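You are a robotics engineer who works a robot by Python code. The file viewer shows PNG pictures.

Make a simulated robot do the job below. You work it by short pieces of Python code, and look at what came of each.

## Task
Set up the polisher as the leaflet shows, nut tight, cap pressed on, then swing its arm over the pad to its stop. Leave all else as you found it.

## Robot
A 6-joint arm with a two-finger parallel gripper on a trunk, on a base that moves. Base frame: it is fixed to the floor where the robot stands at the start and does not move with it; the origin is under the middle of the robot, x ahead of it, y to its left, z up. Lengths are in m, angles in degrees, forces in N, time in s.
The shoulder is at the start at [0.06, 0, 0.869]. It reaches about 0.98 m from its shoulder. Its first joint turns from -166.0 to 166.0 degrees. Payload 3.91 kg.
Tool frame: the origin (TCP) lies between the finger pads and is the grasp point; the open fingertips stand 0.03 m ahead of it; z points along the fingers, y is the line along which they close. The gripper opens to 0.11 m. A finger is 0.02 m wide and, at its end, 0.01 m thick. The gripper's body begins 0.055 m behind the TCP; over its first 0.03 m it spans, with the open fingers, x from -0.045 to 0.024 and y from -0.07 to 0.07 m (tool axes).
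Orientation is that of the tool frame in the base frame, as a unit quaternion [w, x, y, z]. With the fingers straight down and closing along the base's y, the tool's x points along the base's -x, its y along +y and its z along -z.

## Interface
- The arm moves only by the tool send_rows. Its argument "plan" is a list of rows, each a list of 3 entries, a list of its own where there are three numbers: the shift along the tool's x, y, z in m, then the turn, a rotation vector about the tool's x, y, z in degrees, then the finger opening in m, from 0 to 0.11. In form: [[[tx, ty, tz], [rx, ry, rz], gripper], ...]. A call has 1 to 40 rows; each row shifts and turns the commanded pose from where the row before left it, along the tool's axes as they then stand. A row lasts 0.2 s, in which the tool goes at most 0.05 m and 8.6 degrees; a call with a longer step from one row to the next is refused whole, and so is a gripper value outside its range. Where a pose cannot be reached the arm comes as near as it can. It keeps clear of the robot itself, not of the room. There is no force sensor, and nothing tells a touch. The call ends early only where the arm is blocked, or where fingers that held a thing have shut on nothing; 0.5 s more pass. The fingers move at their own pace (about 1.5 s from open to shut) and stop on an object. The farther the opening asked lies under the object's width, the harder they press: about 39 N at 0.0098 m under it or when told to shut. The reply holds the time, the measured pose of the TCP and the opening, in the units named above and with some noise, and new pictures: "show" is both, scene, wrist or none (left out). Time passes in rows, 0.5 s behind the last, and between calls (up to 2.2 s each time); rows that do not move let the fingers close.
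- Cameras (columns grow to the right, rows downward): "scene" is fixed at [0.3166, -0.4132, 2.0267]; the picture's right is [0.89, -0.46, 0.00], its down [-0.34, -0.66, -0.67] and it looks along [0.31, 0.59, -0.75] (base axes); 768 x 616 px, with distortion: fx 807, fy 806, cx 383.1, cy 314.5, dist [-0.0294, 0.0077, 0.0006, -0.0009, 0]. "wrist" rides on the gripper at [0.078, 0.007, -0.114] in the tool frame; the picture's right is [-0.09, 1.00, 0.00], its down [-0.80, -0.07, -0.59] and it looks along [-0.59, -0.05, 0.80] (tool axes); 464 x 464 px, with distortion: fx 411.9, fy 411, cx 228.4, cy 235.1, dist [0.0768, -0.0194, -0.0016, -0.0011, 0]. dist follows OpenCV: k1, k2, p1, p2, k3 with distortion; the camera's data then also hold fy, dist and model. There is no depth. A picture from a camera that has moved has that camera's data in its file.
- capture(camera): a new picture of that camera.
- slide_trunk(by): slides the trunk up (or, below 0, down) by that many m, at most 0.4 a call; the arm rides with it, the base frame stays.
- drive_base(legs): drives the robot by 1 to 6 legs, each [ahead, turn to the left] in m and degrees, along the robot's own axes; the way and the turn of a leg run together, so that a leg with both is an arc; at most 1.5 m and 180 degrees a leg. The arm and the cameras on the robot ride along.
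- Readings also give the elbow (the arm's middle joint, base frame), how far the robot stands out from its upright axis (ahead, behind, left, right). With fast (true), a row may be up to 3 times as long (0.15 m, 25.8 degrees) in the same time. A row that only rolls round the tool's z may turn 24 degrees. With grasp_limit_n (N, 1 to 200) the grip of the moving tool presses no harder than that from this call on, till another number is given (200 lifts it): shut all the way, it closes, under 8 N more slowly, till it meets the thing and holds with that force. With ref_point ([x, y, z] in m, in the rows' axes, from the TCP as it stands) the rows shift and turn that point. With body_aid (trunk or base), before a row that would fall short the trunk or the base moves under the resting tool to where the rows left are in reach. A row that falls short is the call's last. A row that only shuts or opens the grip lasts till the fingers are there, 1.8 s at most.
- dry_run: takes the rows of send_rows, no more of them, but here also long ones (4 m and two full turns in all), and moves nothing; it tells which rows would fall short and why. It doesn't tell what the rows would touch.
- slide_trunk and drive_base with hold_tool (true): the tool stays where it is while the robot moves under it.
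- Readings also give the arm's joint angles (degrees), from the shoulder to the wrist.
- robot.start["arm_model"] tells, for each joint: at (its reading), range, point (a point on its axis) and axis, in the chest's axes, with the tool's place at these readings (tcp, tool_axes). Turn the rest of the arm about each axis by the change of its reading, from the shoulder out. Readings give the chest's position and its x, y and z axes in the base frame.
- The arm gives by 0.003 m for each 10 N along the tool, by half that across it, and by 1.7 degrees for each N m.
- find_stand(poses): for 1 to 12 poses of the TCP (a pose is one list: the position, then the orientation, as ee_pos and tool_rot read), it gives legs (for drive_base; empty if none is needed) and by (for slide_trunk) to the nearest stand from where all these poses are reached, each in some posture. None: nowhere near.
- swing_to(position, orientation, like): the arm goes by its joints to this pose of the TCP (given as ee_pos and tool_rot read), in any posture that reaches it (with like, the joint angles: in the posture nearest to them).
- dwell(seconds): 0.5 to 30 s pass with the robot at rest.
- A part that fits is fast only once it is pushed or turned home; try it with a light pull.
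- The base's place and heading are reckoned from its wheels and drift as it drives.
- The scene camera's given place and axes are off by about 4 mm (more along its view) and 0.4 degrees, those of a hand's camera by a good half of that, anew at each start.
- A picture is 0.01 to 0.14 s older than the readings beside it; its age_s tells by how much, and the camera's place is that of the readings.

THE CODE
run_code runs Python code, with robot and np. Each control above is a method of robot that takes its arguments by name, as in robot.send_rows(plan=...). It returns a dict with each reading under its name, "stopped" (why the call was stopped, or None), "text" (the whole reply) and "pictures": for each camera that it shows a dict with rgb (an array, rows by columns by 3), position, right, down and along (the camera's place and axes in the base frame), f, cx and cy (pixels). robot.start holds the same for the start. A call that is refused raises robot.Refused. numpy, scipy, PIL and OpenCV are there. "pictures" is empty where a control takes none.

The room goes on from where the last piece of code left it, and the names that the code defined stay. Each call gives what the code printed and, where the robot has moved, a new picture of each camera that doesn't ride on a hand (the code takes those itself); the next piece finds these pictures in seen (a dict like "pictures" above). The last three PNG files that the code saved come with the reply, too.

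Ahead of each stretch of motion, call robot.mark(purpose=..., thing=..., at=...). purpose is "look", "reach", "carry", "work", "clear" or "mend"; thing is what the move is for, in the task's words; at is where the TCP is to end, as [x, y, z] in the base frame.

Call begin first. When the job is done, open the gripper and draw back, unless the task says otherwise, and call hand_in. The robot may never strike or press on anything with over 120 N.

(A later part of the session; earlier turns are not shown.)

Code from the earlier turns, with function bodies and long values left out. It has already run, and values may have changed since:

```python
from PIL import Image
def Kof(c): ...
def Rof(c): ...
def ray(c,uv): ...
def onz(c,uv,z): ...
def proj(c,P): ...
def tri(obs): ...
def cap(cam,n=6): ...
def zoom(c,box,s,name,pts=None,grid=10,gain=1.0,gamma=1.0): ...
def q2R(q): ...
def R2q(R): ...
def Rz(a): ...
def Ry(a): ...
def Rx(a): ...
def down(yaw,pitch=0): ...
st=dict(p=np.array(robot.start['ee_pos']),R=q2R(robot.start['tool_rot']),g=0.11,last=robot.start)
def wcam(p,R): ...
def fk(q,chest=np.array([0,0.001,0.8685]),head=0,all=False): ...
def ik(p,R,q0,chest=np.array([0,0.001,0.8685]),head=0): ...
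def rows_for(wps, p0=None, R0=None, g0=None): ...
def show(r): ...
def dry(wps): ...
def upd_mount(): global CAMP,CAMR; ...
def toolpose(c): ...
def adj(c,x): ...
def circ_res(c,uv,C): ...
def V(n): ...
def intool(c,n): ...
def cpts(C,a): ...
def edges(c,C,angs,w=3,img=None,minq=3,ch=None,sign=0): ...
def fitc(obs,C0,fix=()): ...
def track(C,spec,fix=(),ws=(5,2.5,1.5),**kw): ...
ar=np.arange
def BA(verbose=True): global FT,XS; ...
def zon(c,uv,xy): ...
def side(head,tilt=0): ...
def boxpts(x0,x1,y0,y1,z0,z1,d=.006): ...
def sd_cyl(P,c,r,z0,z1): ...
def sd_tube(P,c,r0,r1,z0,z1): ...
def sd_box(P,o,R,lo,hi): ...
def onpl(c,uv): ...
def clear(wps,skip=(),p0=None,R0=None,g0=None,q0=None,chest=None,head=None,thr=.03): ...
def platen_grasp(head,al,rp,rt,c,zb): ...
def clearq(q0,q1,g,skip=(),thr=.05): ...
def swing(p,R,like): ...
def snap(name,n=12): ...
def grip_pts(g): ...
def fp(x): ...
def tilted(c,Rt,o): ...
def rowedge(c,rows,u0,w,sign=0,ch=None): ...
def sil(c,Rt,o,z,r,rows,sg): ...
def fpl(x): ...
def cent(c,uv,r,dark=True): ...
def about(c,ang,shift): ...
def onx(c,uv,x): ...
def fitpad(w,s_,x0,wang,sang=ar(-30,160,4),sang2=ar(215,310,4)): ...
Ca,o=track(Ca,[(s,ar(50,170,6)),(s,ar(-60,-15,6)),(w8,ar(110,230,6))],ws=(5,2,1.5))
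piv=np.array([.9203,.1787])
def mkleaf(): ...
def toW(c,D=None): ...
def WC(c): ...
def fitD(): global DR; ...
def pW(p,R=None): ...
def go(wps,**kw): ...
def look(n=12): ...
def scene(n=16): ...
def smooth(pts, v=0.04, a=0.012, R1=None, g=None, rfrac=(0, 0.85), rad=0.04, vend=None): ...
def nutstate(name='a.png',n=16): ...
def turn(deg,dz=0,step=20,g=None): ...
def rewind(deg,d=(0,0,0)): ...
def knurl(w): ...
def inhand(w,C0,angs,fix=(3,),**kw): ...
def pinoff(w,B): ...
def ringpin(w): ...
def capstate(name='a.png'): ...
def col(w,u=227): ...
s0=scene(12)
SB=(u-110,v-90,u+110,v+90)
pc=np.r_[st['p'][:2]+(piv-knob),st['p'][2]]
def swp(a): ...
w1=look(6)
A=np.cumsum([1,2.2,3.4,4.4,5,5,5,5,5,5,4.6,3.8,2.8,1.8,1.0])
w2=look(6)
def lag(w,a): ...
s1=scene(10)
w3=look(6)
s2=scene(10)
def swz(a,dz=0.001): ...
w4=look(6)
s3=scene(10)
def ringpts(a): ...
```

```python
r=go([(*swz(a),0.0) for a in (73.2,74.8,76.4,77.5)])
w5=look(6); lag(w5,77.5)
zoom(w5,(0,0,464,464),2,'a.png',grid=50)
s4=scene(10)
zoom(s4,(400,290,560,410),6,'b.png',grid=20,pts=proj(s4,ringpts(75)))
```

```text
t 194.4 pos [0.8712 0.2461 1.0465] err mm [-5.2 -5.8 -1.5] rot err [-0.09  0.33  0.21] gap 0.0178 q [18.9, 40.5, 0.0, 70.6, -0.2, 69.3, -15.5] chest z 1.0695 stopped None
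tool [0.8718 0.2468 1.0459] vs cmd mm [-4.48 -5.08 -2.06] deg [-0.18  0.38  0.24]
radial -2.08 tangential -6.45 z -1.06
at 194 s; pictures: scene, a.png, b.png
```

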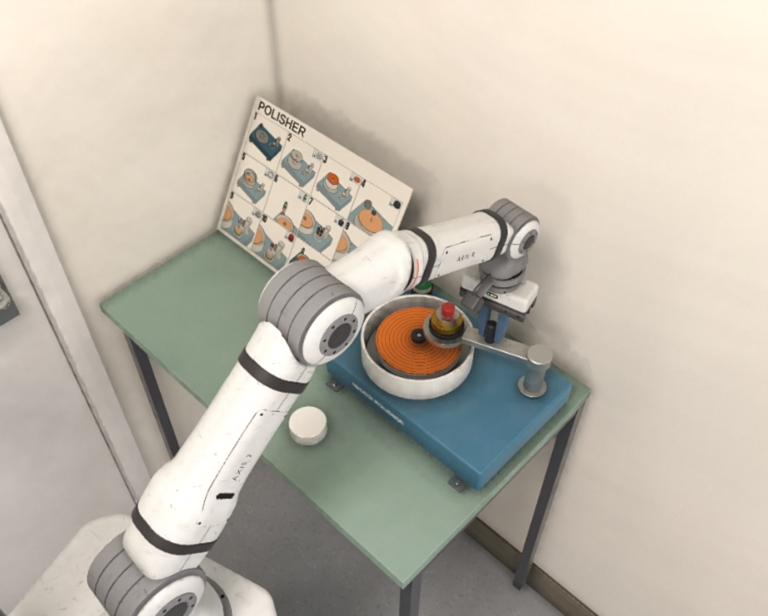

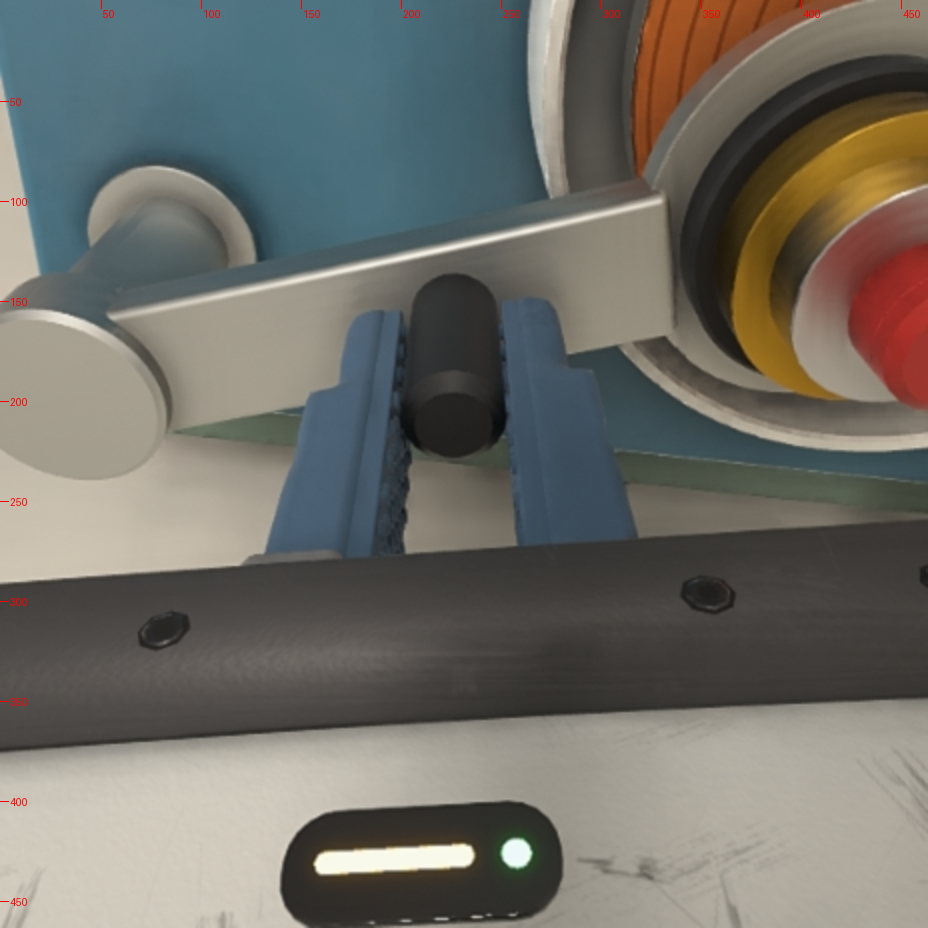

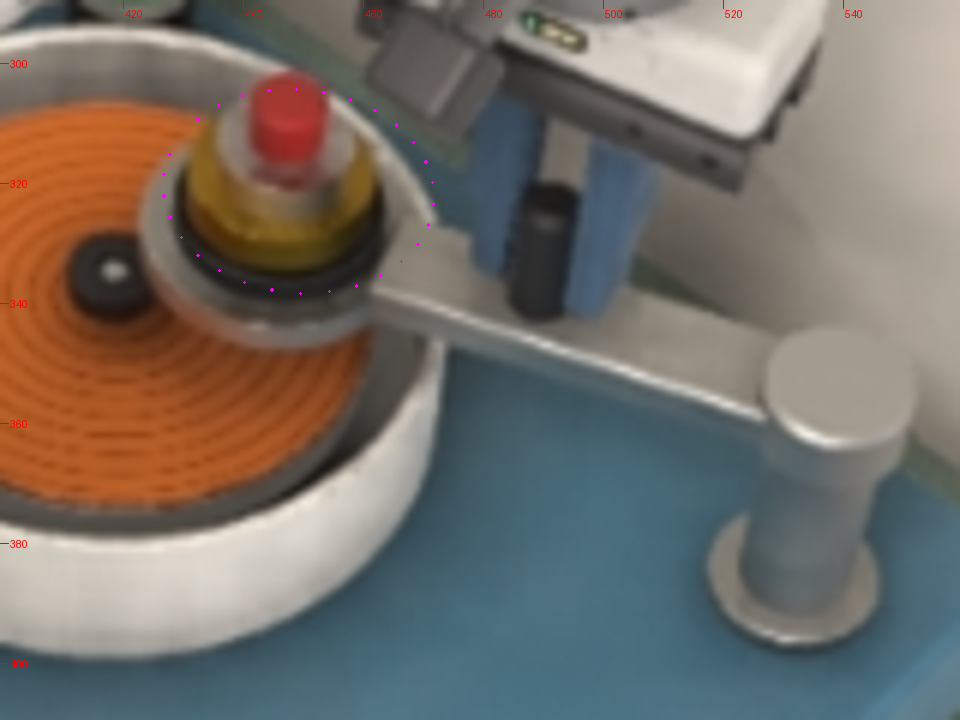

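```python
pend=np.array([0.74,0.10,1.20])
robot.mark(purpose='clear',thing="polisher's arm",at=[0.7415,0.097,1.20])
r=go([(*swz(75.5,0),0.0),(*swz(74.2,0),0.0),(None,None,0.034)])
w6=look(6); lag(w6,74.2)
zoom(w6,(0,0,464,464),2,'a.png',grid=50)
if r['finger_gap']>0.03 and not r['stopped']:
    r=go(smooth([st['p']+[0,0,0.13],pend],v=.035,a=.012,g=0.034,rad=.05))
s5=scene(24)
zoom(s5,(400,290,560,410),6,'b.png',grid=20,pts=proj(s5,ringpts(70)))
zoom(s5,(270,210,590,500),3,'c.png',grid=50)
```

```text
t 195.5 pos [0.8716 0.2513 1.0467] err mm [-0.6  2.  -0.3] rot err [-0.11 -0.03  0.28] gap 0.0338 q [18.8, 40.2, 0.0, 71.1, 0.0, 68.7, -18.8] chest z 1.0683 stopped None
tool [0.873  0.2519 1.0458] vs cmd mm [ 0.83  2.58 -1.17] deg [ 0.04 -0.08  0.31]
radial 1.68 tangential 2.13 z -1.17
t 198.3 pos [0.7409 0.0992 1.1986] err mm [ 0.9 -0.8 -1.4] rot err [ 0.03 -0.11  0.28] gap 0.0338 q [31.6, 12.0, 0.0, 91.2, 0.0, 76.7, -31.7] chest z 1.0683 stopped None
at 198 s; pictures: scene, a.png, b.png, c.png
```

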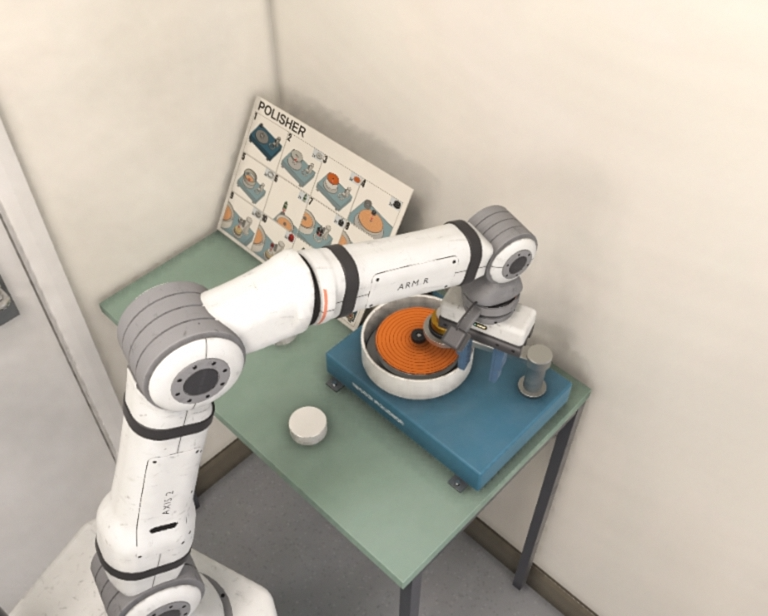

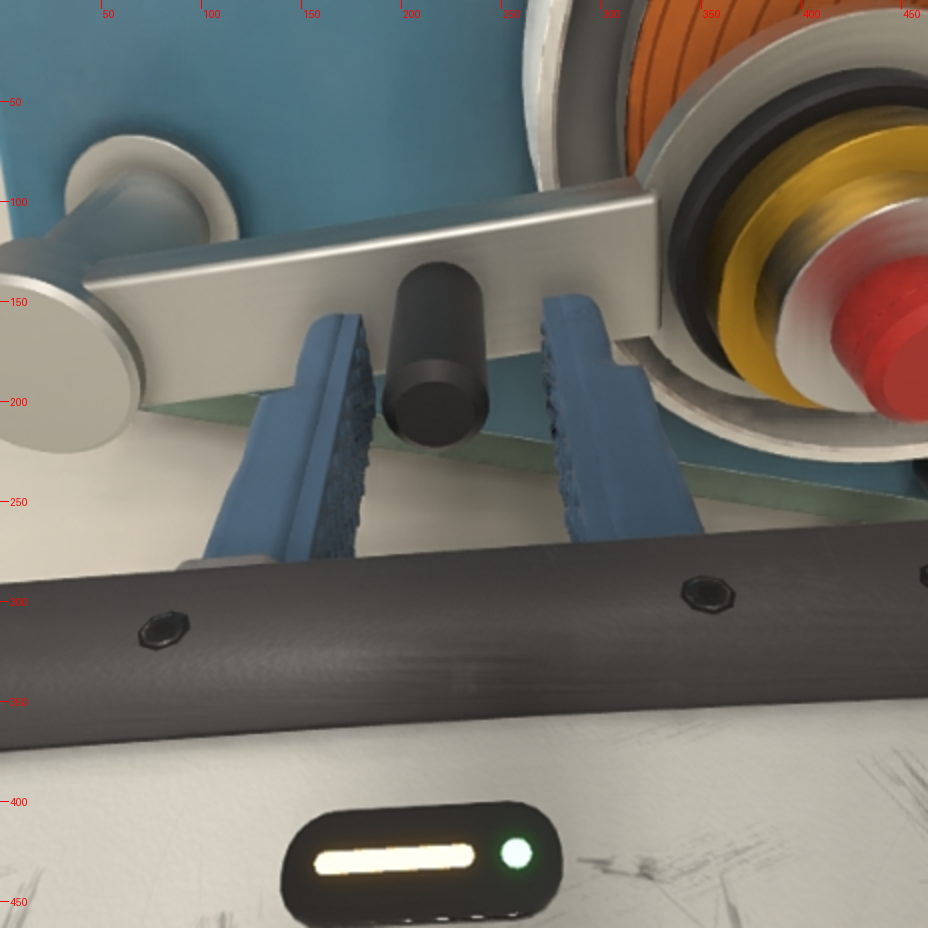

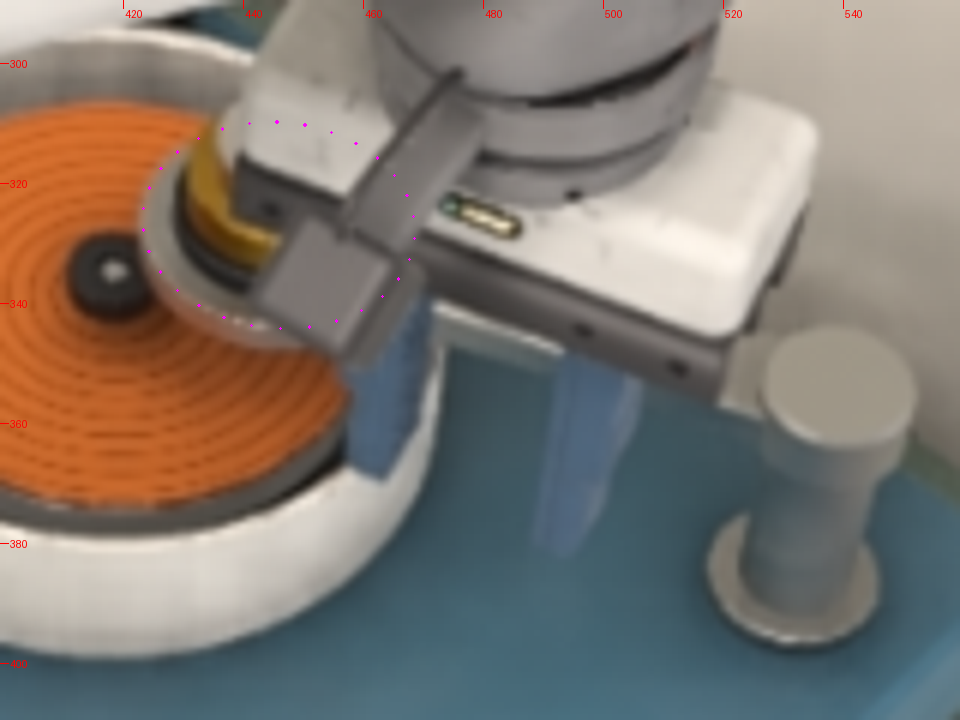

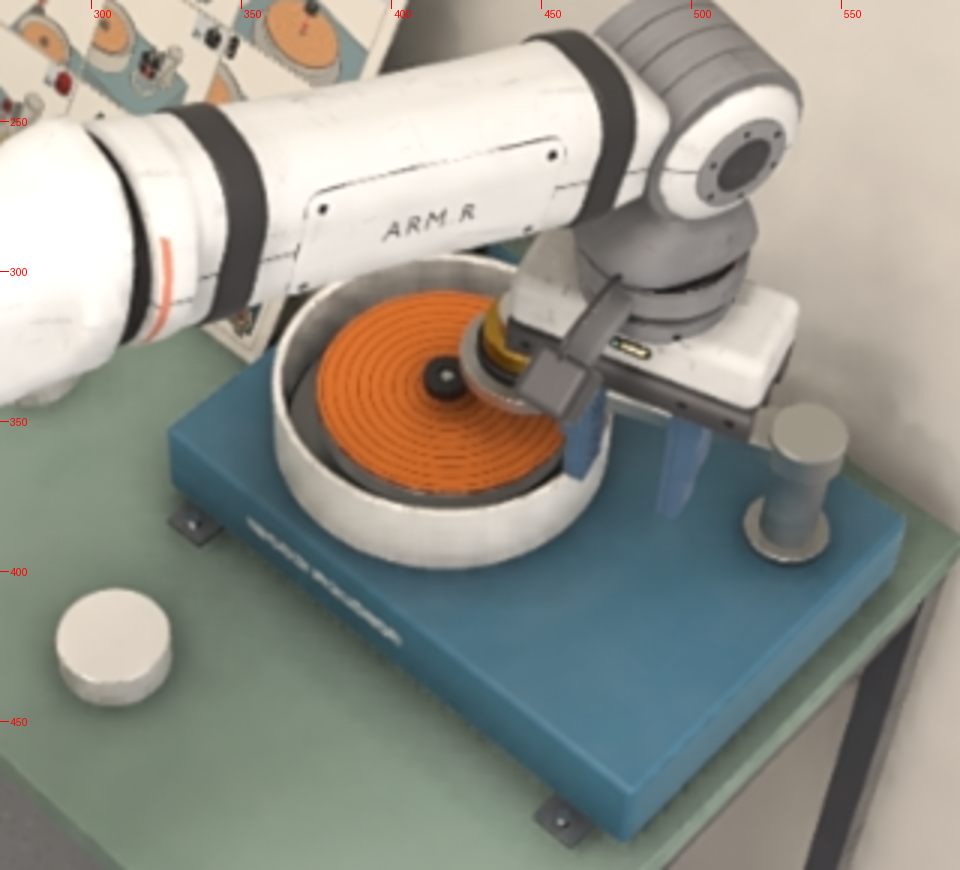

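```python
w7=look(10); zoom(w7,(0,0,464,464),2,'a.png',grid=50)
box=(412,298,472,358)
ims=[Image.fromarray(np.clip(s['rgb'],0,255).astype(np.uint8)).crop(box).resize((480,480),Image.BICUBIC) for s in (s4,s5)]
o=Image.new('RGB',(960,480)); o.paste(ims[0],(0,0)); o.paste(ims[1],(480,0)); o.save('b.png')
from scipy.ndimage import shift as nshift
a=s4['rgb'].astype(float)[305:355,412:450]; b=s5['rgb'].astype(float)[305:355,412:450]
best=[]
for dy in ar(-2,2.01,.2):
  for dx in ar(-1,1.01,.2):
    x=nshift(a,(dy,dx,0),order=1)[9:38,12:25].ravel(); y=b[9:38,12:25].ravel()
    best.append((np.corrcoef(x,y)[0,1],round(dx,1),round(dy,1)))
print(max(best))
```

```text
tool [0.7378 0.1004 1.2007] vs cmd mm [-2.19  0.44  0.67] deg [ 0.1  -0.08  0.29]
(np.float64(0.9948918637506406), np.float64(-0.0), np.float64(-0.0))
at 198 s; pictures: a.png, b.png
```

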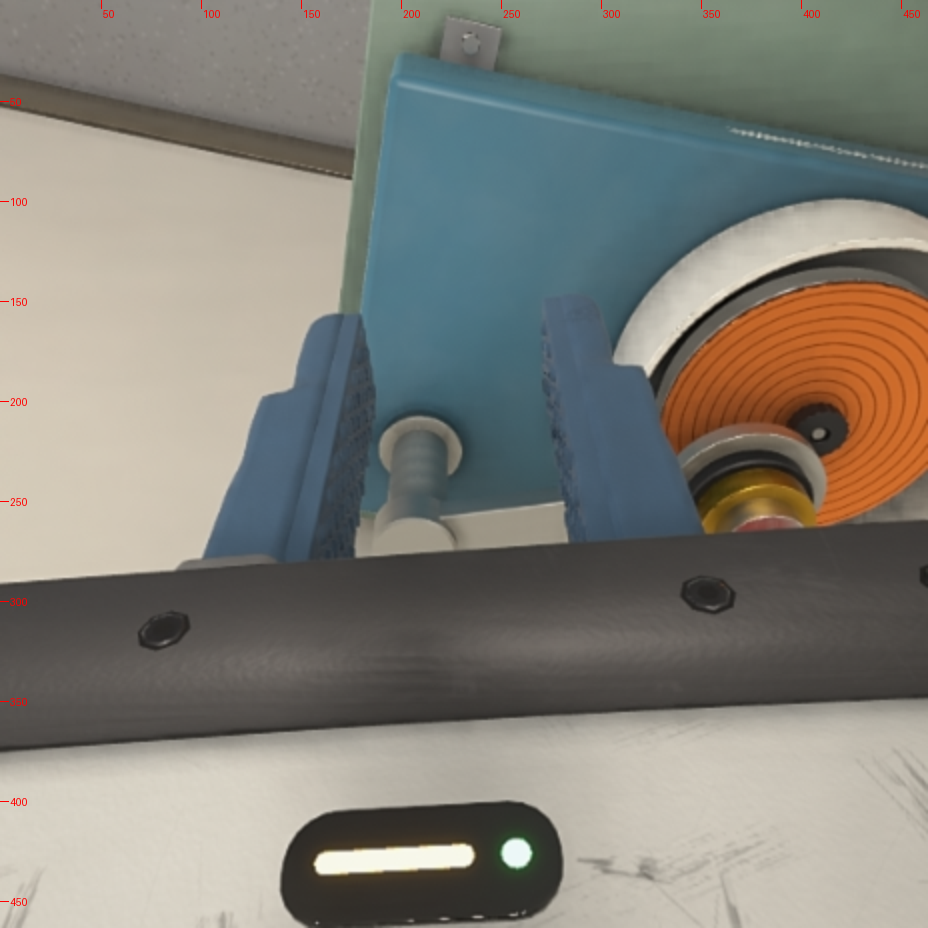

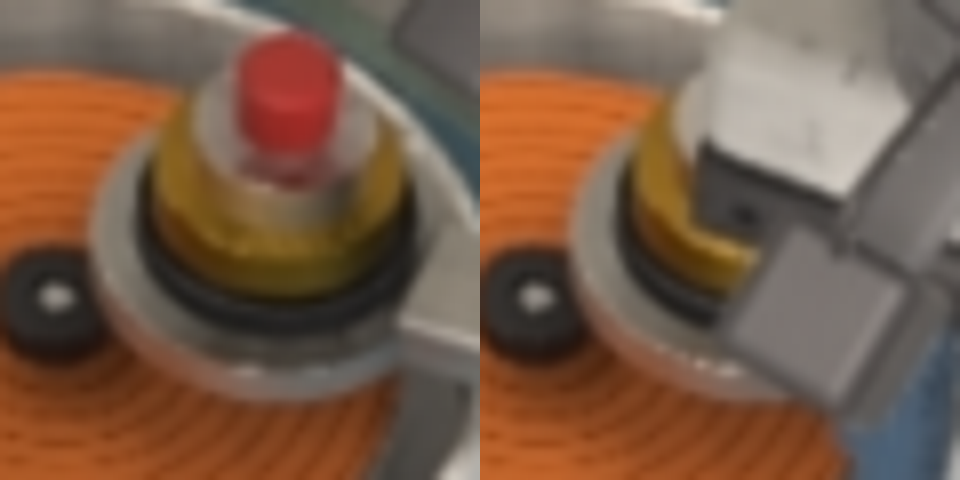

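Request:
hand_in()

```text
Handed in.
```

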